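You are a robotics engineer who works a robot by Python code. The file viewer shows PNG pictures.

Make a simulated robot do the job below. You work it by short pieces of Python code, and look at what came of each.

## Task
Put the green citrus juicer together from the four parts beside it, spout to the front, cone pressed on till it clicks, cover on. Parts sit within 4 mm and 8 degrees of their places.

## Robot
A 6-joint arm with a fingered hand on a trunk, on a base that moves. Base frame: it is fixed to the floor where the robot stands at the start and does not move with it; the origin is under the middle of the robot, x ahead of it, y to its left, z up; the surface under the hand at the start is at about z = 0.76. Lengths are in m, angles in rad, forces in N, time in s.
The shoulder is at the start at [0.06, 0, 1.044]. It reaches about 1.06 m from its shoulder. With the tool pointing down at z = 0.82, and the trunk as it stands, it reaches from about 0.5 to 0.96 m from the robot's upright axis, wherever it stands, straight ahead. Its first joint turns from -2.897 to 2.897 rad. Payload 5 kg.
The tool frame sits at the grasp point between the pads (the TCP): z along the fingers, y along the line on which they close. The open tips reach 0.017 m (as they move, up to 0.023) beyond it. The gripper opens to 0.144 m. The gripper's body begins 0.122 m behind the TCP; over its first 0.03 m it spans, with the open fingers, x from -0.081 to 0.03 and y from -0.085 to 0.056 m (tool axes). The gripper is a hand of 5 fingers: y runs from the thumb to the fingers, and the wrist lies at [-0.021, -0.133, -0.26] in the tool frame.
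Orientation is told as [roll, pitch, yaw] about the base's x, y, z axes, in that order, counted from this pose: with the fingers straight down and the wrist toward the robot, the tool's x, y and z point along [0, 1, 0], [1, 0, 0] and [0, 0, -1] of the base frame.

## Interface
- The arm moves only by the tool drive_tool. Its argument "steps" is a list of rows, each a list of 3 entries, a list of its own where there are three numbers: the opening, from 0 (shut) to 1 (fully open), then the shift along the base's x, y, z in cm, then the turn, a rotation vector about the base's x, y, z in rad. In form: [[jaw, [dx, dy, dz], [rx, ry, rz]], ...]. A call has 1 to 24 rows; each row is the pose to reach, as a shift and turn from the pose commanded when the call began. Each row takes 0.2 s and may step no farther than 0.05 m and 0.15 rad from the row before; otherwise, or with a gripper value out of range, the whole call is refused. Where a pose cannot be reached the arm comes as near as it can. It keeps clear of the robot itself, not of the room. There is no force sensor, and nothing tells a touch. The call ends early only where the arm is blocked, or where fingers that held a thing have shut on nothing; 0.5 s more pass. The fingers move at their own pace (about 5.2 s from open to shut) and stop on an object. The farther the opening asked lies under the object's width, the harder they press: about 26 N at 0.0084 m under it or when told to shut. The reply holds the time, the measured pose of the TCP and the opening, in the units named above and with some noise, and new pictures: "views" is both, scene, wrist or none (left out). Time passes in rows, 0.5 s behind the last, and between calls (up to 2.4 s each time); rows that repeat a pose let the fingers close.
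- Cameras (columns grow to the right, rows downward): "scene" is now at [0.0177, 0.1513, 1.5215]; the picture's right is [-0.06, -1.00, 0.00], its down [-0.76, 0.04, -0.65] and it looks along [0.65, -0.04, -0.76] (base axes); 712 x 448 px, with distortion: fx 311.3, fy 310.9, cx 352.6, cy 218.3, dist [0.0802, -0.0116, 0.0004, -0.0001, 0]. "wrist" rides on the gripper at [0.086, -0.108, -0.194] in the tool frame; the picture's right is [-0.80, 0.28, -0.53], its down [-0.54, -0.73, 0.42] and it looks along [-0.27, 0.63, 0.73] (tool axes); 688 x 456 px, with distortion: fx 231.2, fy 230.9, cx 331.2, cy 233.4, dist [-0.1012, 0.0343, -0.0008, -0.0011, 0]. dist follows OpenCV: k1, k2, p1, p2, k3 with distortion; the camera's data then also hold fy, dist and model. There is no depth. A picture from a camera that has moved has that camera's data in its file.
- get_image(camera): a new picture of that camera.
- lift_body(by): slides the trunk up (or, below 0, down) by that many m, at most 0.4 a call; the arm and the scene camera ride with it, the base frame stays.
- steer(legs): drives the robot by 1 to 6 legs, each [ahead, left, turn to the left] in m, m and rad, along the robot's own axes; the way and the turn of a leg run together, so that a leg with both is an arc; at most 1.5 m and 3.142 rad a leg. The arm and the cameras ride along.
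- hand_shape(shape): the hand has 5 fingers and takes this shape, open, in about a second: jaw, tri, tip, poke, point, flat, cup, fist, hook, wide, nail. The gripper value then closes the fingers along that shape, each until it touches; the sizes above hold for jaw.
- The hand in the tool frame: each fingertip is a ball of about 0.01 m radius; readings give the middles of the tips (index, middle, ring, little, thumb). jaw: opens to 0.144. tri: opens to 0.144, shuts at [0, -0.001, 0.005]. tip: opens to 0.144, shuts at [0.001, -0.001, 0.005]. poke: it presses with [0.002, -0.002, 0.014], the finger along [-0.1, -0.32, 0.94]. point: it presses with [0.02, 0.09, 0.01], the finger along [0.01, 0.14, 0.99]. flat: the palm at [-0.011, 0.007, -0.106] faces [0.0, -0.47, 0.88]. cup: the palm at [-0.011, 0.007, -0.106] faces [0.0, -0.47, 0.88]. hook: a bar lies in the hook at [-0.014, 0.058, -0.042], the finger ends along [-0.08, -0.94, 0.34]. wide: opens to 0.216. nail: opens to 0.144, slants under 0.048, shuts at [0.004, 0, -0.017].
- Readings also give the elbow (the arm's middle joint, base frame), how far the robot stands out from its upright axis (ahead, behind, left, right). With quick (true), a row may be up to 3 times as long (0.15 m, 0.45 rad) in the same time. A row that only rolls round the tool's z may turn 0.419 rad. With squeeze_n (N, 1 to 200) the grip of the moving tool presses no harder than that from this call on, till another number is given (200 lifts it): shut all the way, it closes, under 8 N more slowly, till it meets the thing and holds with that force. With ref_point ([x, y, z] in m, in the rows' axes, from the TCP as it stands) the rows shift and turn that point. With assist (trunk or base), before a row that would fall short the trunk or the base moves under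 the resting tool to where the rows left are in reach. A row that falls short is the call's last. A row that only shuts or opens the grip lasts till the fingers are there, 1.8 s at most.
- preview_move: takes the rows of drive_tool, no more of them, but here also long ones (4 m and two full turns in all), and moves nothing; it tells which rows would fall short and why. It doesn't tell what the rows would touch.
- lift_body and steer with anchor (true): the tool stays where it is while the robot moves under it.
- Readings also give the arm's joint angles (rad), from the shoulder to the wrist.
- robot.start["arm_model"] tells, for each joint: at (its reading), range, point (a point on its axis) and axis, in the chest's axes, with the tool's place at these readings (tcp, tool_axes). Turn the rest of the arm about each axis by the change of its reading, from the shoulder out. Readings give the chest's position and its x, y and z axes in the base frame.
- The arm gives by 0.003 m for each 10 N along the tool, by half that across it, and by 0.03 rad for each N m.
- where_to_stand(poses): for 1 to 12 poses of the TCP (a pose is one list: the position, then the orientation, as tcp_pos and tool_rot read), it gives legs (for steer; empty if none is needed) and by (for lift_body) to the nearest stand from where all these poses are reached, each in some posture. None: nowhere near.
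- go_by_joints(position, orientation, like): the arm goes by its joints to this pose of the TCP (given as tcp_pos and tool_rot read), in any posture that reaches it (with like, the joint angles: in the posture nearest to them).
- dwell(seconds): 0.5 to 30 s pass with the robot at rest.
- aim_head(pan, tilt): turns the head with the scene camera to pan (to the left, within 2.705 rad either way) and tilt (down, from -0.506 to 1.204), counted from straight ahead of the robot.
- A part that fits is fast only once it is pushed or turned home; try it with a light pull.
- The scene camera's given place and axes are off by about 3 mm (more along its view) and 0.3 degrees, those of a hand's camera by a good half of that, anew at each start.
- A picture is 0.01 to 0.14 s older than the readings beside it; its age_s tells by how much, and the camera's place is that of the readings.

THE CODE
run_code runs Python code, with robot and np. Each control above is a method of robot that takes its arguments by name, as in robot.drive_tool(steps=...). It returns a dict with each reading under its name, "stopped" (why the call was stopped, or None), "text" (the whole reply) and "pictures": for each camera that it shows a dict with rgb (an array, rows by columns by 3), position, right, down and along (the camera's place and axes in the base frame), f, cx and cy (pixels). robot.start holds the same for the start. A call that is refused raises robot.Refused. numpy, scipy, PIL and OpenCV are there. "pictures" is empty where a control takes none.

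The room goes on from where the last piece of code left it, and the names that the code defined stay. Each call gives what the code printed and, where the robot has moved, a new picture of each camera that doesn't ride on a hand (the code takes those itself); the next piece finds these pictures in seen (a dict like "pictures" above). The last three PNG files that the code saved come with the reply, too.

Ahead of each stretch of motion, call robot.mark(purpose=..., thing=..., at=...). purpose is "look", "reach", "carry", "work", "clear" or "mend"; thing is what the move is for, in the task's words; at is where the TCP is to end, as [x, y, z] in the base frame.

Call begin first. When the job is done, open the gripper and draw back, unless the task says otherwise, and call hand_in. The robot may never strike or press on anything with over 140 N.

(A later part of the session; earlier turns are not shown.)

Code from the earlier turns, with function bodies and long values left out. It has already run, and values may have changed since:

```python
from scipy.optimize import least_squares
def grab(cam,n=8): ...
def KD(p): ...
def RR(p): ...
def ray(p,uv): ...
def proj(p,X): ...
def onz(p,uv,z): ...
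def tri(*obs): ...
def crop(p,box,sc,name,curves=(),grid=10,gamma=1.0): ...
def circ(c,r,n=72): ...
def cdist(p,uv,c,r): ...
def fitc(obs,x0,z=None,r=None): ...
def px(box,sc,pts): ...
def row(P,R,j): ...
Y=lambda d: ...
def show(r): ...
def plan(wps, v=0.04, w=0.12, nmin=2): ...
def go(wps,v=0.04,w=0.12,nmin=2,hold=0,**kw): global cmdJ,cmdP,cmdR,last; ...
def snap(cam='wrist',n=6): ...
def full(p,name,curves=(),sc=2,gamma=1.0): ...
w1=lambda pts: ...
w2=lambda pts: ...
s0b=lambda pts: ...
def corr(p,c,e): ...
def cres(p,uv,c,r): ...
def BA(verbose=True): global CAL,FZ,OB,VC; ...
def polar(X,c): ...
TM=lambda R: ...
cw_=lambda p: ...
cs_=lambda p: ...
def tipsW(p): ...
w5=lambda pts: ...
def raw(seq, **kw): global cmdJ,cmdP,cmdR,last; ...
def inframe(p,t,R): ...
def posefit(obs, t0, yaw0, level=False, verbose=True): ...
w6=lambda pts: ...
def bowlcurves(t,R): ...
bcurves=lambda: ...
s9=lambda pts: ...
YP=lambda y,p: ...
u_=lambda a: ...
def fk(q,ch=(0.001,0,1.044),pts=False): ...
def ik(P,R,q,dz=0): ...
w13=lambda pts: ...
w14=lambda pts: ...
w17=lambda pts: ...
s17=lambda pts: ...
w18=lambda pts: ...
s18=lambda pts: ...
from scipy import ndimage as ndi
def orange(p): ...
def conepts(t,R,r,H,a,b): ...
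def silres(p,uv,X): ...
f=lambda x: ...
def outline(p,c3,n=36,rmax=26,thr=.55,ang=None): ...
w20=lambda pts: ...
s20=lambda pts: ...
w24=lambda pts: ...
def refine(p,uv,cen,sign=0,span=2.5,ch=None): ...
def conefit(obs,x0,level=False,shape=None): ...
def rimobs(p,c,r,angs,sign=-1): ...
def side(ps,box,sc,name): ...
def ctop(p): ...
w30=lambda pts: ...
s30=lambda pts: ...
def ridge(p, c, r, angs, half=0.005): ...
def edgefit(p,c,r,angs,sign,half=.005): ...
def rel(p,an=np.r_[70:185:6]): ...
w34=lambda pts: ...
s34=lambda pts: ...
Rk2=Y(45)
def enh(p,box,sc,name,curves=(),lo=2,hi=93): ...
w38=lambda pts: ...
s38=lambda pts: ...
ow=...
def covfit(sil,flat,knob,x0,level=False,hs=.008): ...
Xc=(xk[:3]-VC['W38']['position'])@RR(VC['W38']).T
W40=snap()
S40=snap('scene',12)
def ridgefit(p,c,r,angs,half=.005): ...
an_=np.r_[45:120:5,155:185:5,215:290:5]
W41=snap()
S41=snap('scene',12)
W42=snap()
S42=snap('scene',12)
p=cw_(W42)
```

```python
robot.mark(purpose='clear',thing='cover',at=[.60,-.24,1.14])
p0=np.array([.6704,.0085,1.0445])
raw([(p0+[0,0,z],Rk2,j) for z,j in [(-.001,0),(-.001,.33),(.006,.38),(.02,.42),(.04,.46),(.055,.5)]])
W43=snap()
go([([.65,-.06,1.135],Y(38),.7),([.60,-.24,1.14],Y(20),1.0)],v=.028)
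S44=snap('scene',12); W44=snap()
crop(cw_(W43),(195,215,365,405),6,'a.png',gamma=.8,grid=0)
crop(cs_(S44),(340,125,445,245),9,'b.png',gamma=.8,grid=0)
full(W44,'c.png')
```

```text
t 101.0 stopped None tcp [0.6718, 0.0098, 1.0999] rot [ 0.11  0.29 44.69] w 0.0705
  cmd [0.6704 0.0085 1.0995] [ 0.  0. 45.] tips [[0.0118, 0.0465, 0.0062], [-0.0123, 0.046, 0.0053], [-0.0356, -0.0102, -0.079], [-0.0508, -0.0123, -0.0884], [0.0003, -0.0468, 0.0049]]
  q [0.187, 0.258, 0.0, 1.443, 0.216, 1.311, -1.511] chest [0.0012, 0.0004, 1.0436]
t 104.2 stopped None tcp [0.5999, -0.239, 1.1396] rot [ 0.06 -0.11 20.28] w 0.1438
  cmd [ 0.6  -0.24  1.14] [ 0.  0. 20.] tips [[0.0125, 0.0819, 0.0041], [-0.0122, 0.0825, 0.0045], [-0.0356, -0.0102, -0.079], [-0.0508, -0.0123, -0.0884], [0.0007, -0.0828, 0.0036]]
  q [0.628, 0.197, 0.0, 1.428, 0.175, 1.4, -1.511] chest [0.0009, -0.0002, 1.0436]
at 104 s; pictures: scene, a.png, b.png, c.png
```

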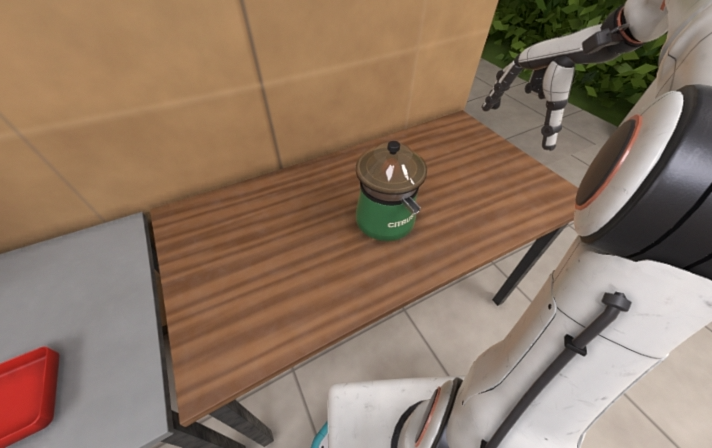

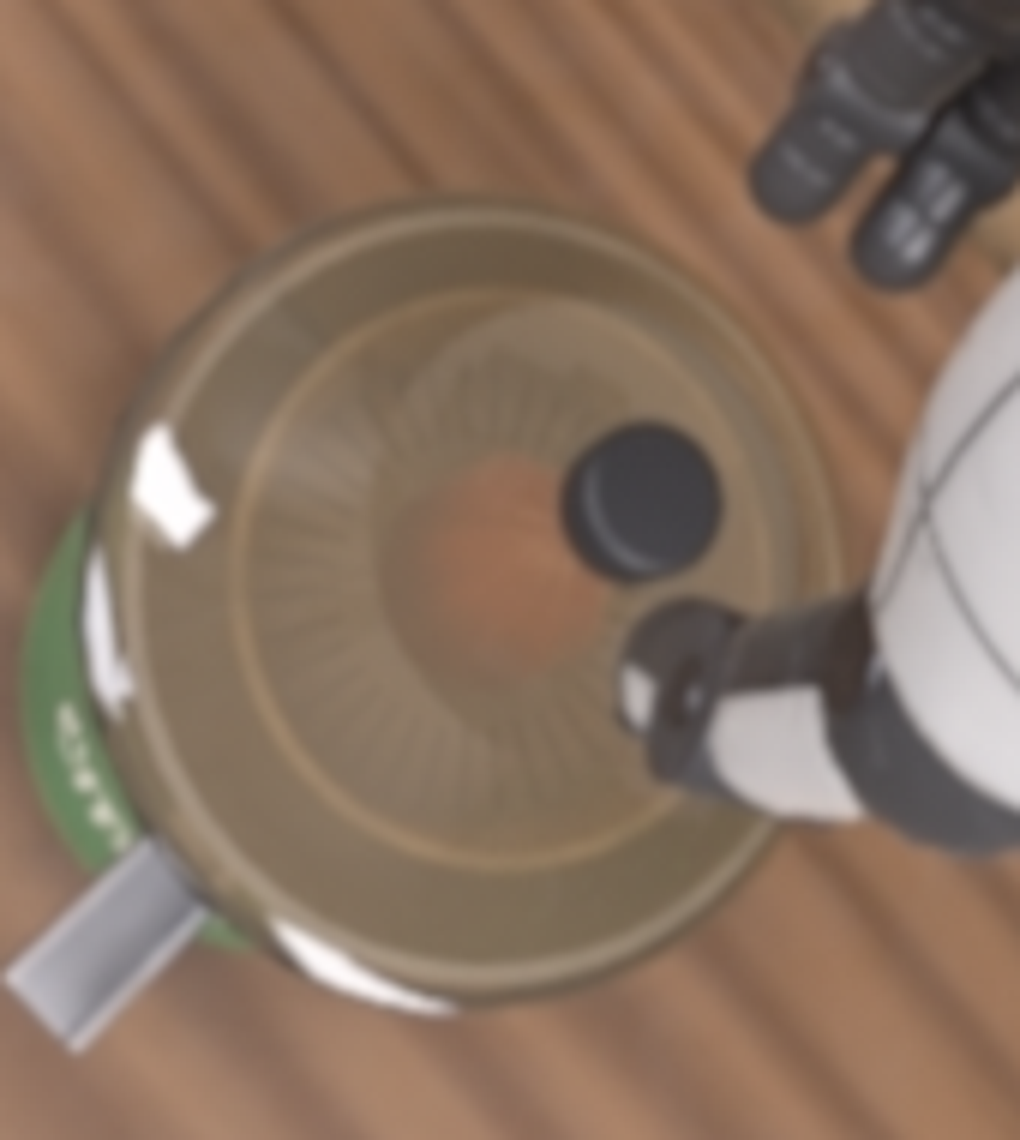

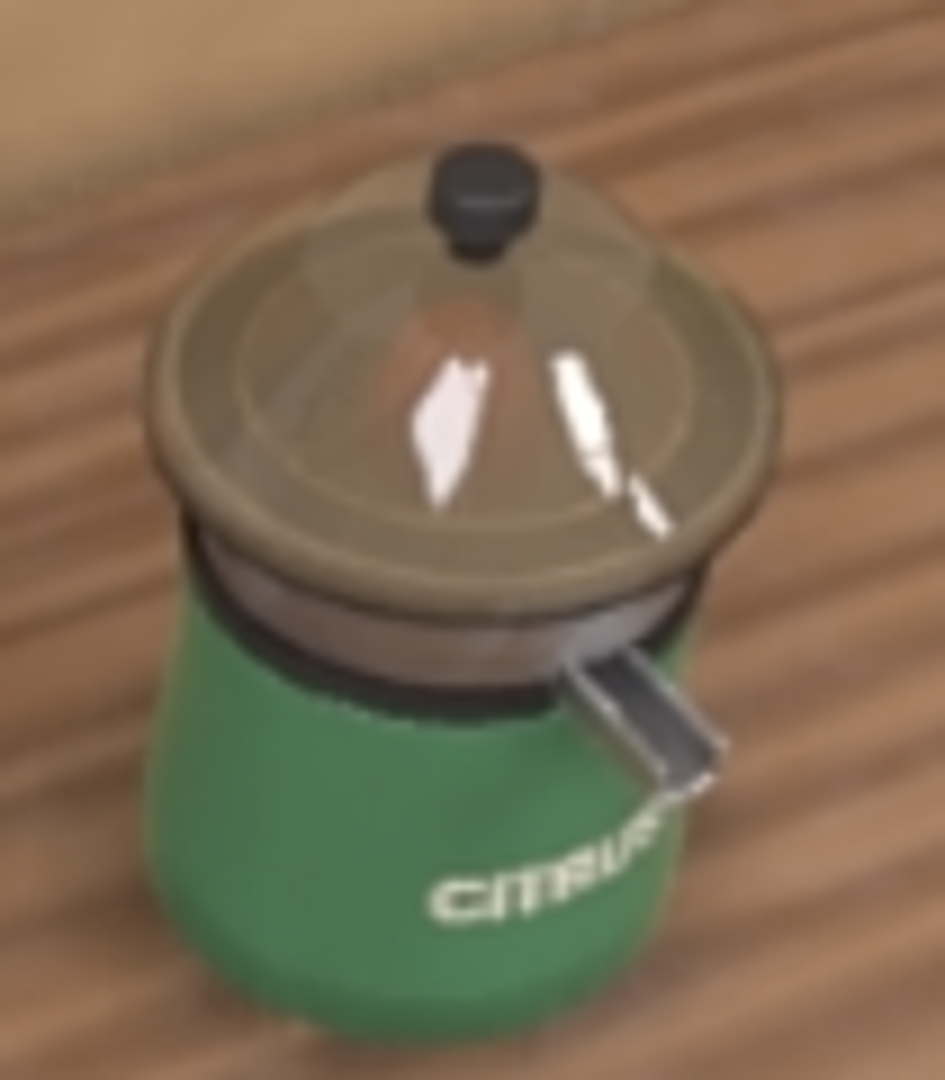

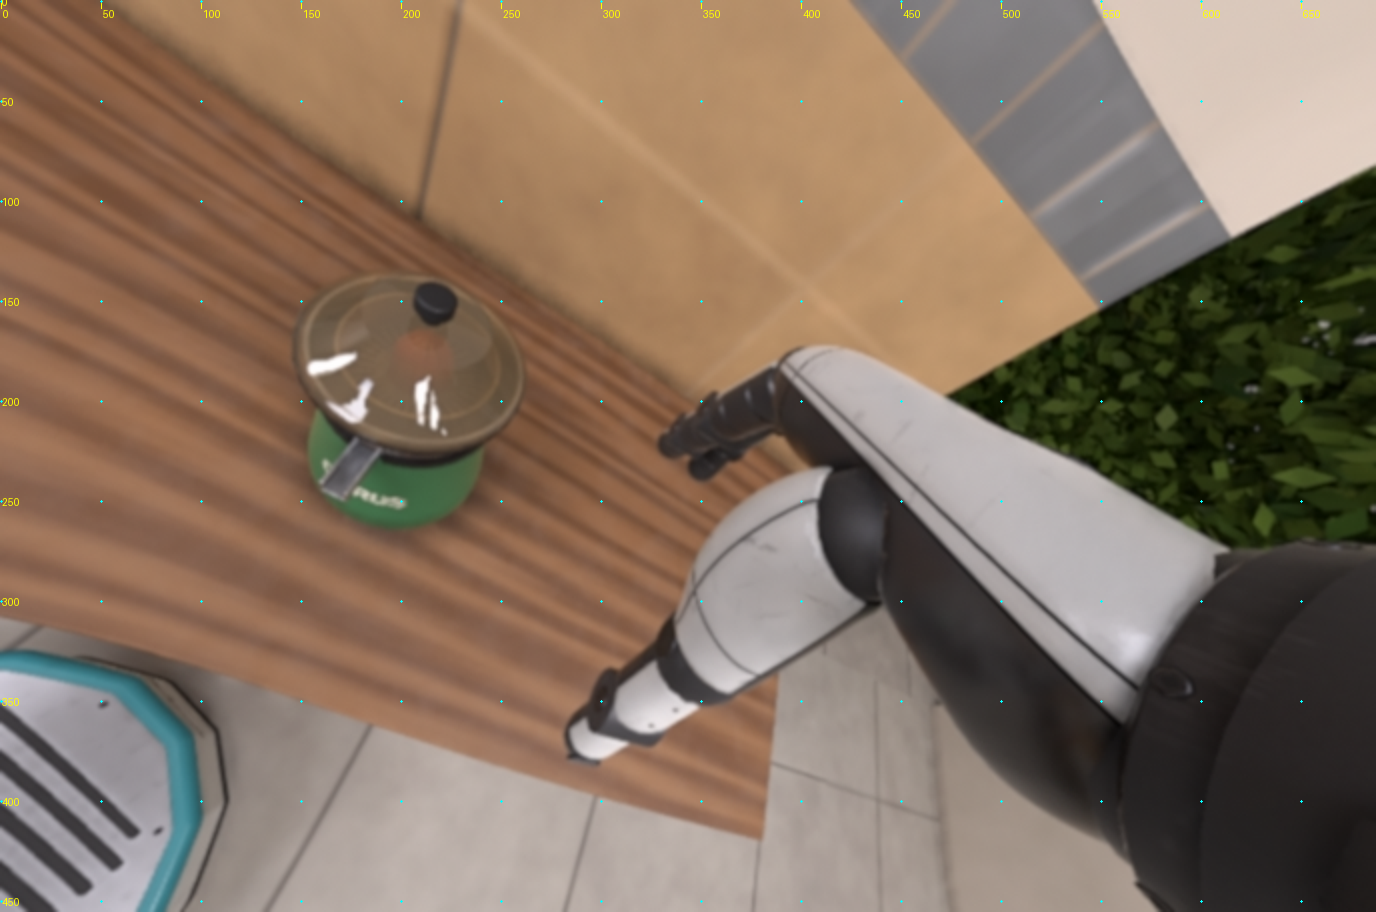

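```python
w43=lambda pts:px((195,215),6,pts); s44=lambda pts:px((340,125),9,pts)
p=cw_(W43); q=cs_(S44); p4=cw_(W44)
print('bowl rim',ridgefit(p,np.r_[OB['b20'],.9775],.0875,np.r_[-25:120:5,155:185:5,215:280:5]))
print('strainer rim',ridgefit(p,np.r_[OB['b20'],.977],.067,np.r_[-20:270:5]))
print('spout',polar(onz(p,w43([(8,978),(75,1048)]),.929),OB['b20']))
o43=w43([(460,192),(330,222),(220,298),(135,408),(90,530),(95,730),(260,925),(480,1015),(610,985),(720,895),(620,228),(740,320),(820,450),(846,570)])
o44=s44([(141,400),(160,480),(230,560),(340,610),(470,629),(600,613),(710,555),(770,470),(783,400),(160,315)])
covfit([(p,o43),(q,o44)],[(p,w43([(378,540),(390,420),(450,335),(550,298),(410,660)]))],[(p,w43([(653,495)])),(q,s44([(486,174)]))],[.671,.004,.966],hs=.01)
crop(p4,(135,125,275,270),7,'a.png',[circ(np.r_[OB['base'],.9775],.0875),[np.r_[OB['base'],1.048]]],grid=0)
```

```text
bowl rim (array([0.6696, 0.0042, 0.0875]), 0.19)
strainer rim (array([0.67  , 0.0045, 0.0657]), 0.11)
spout [[127.6, 199.9], [127.3, 209.2]]
cover [0.6694 0.0051 0.9653] tilt [-0.2  0. ] r 0.0942 rms 0.79
at 104 s; pictures: a.png
```

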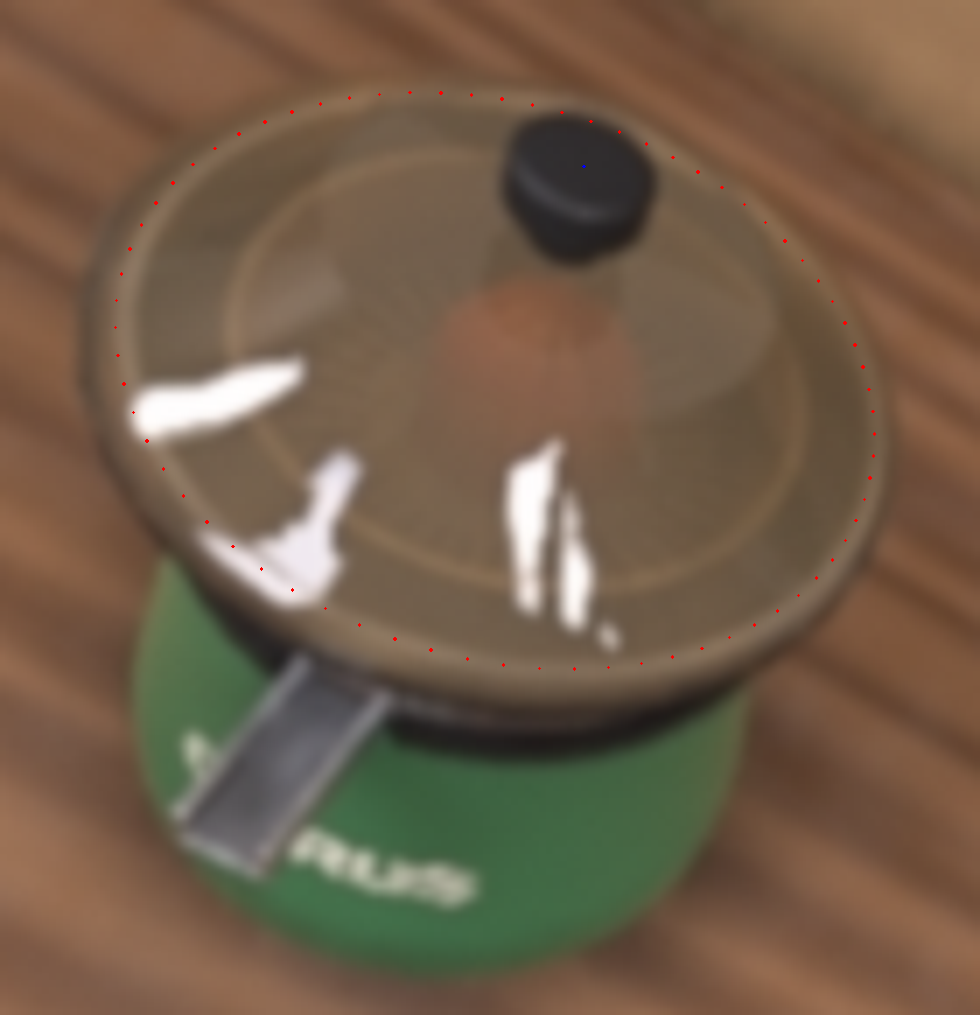

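Request:
hand_in()

```text
Handed in.
```

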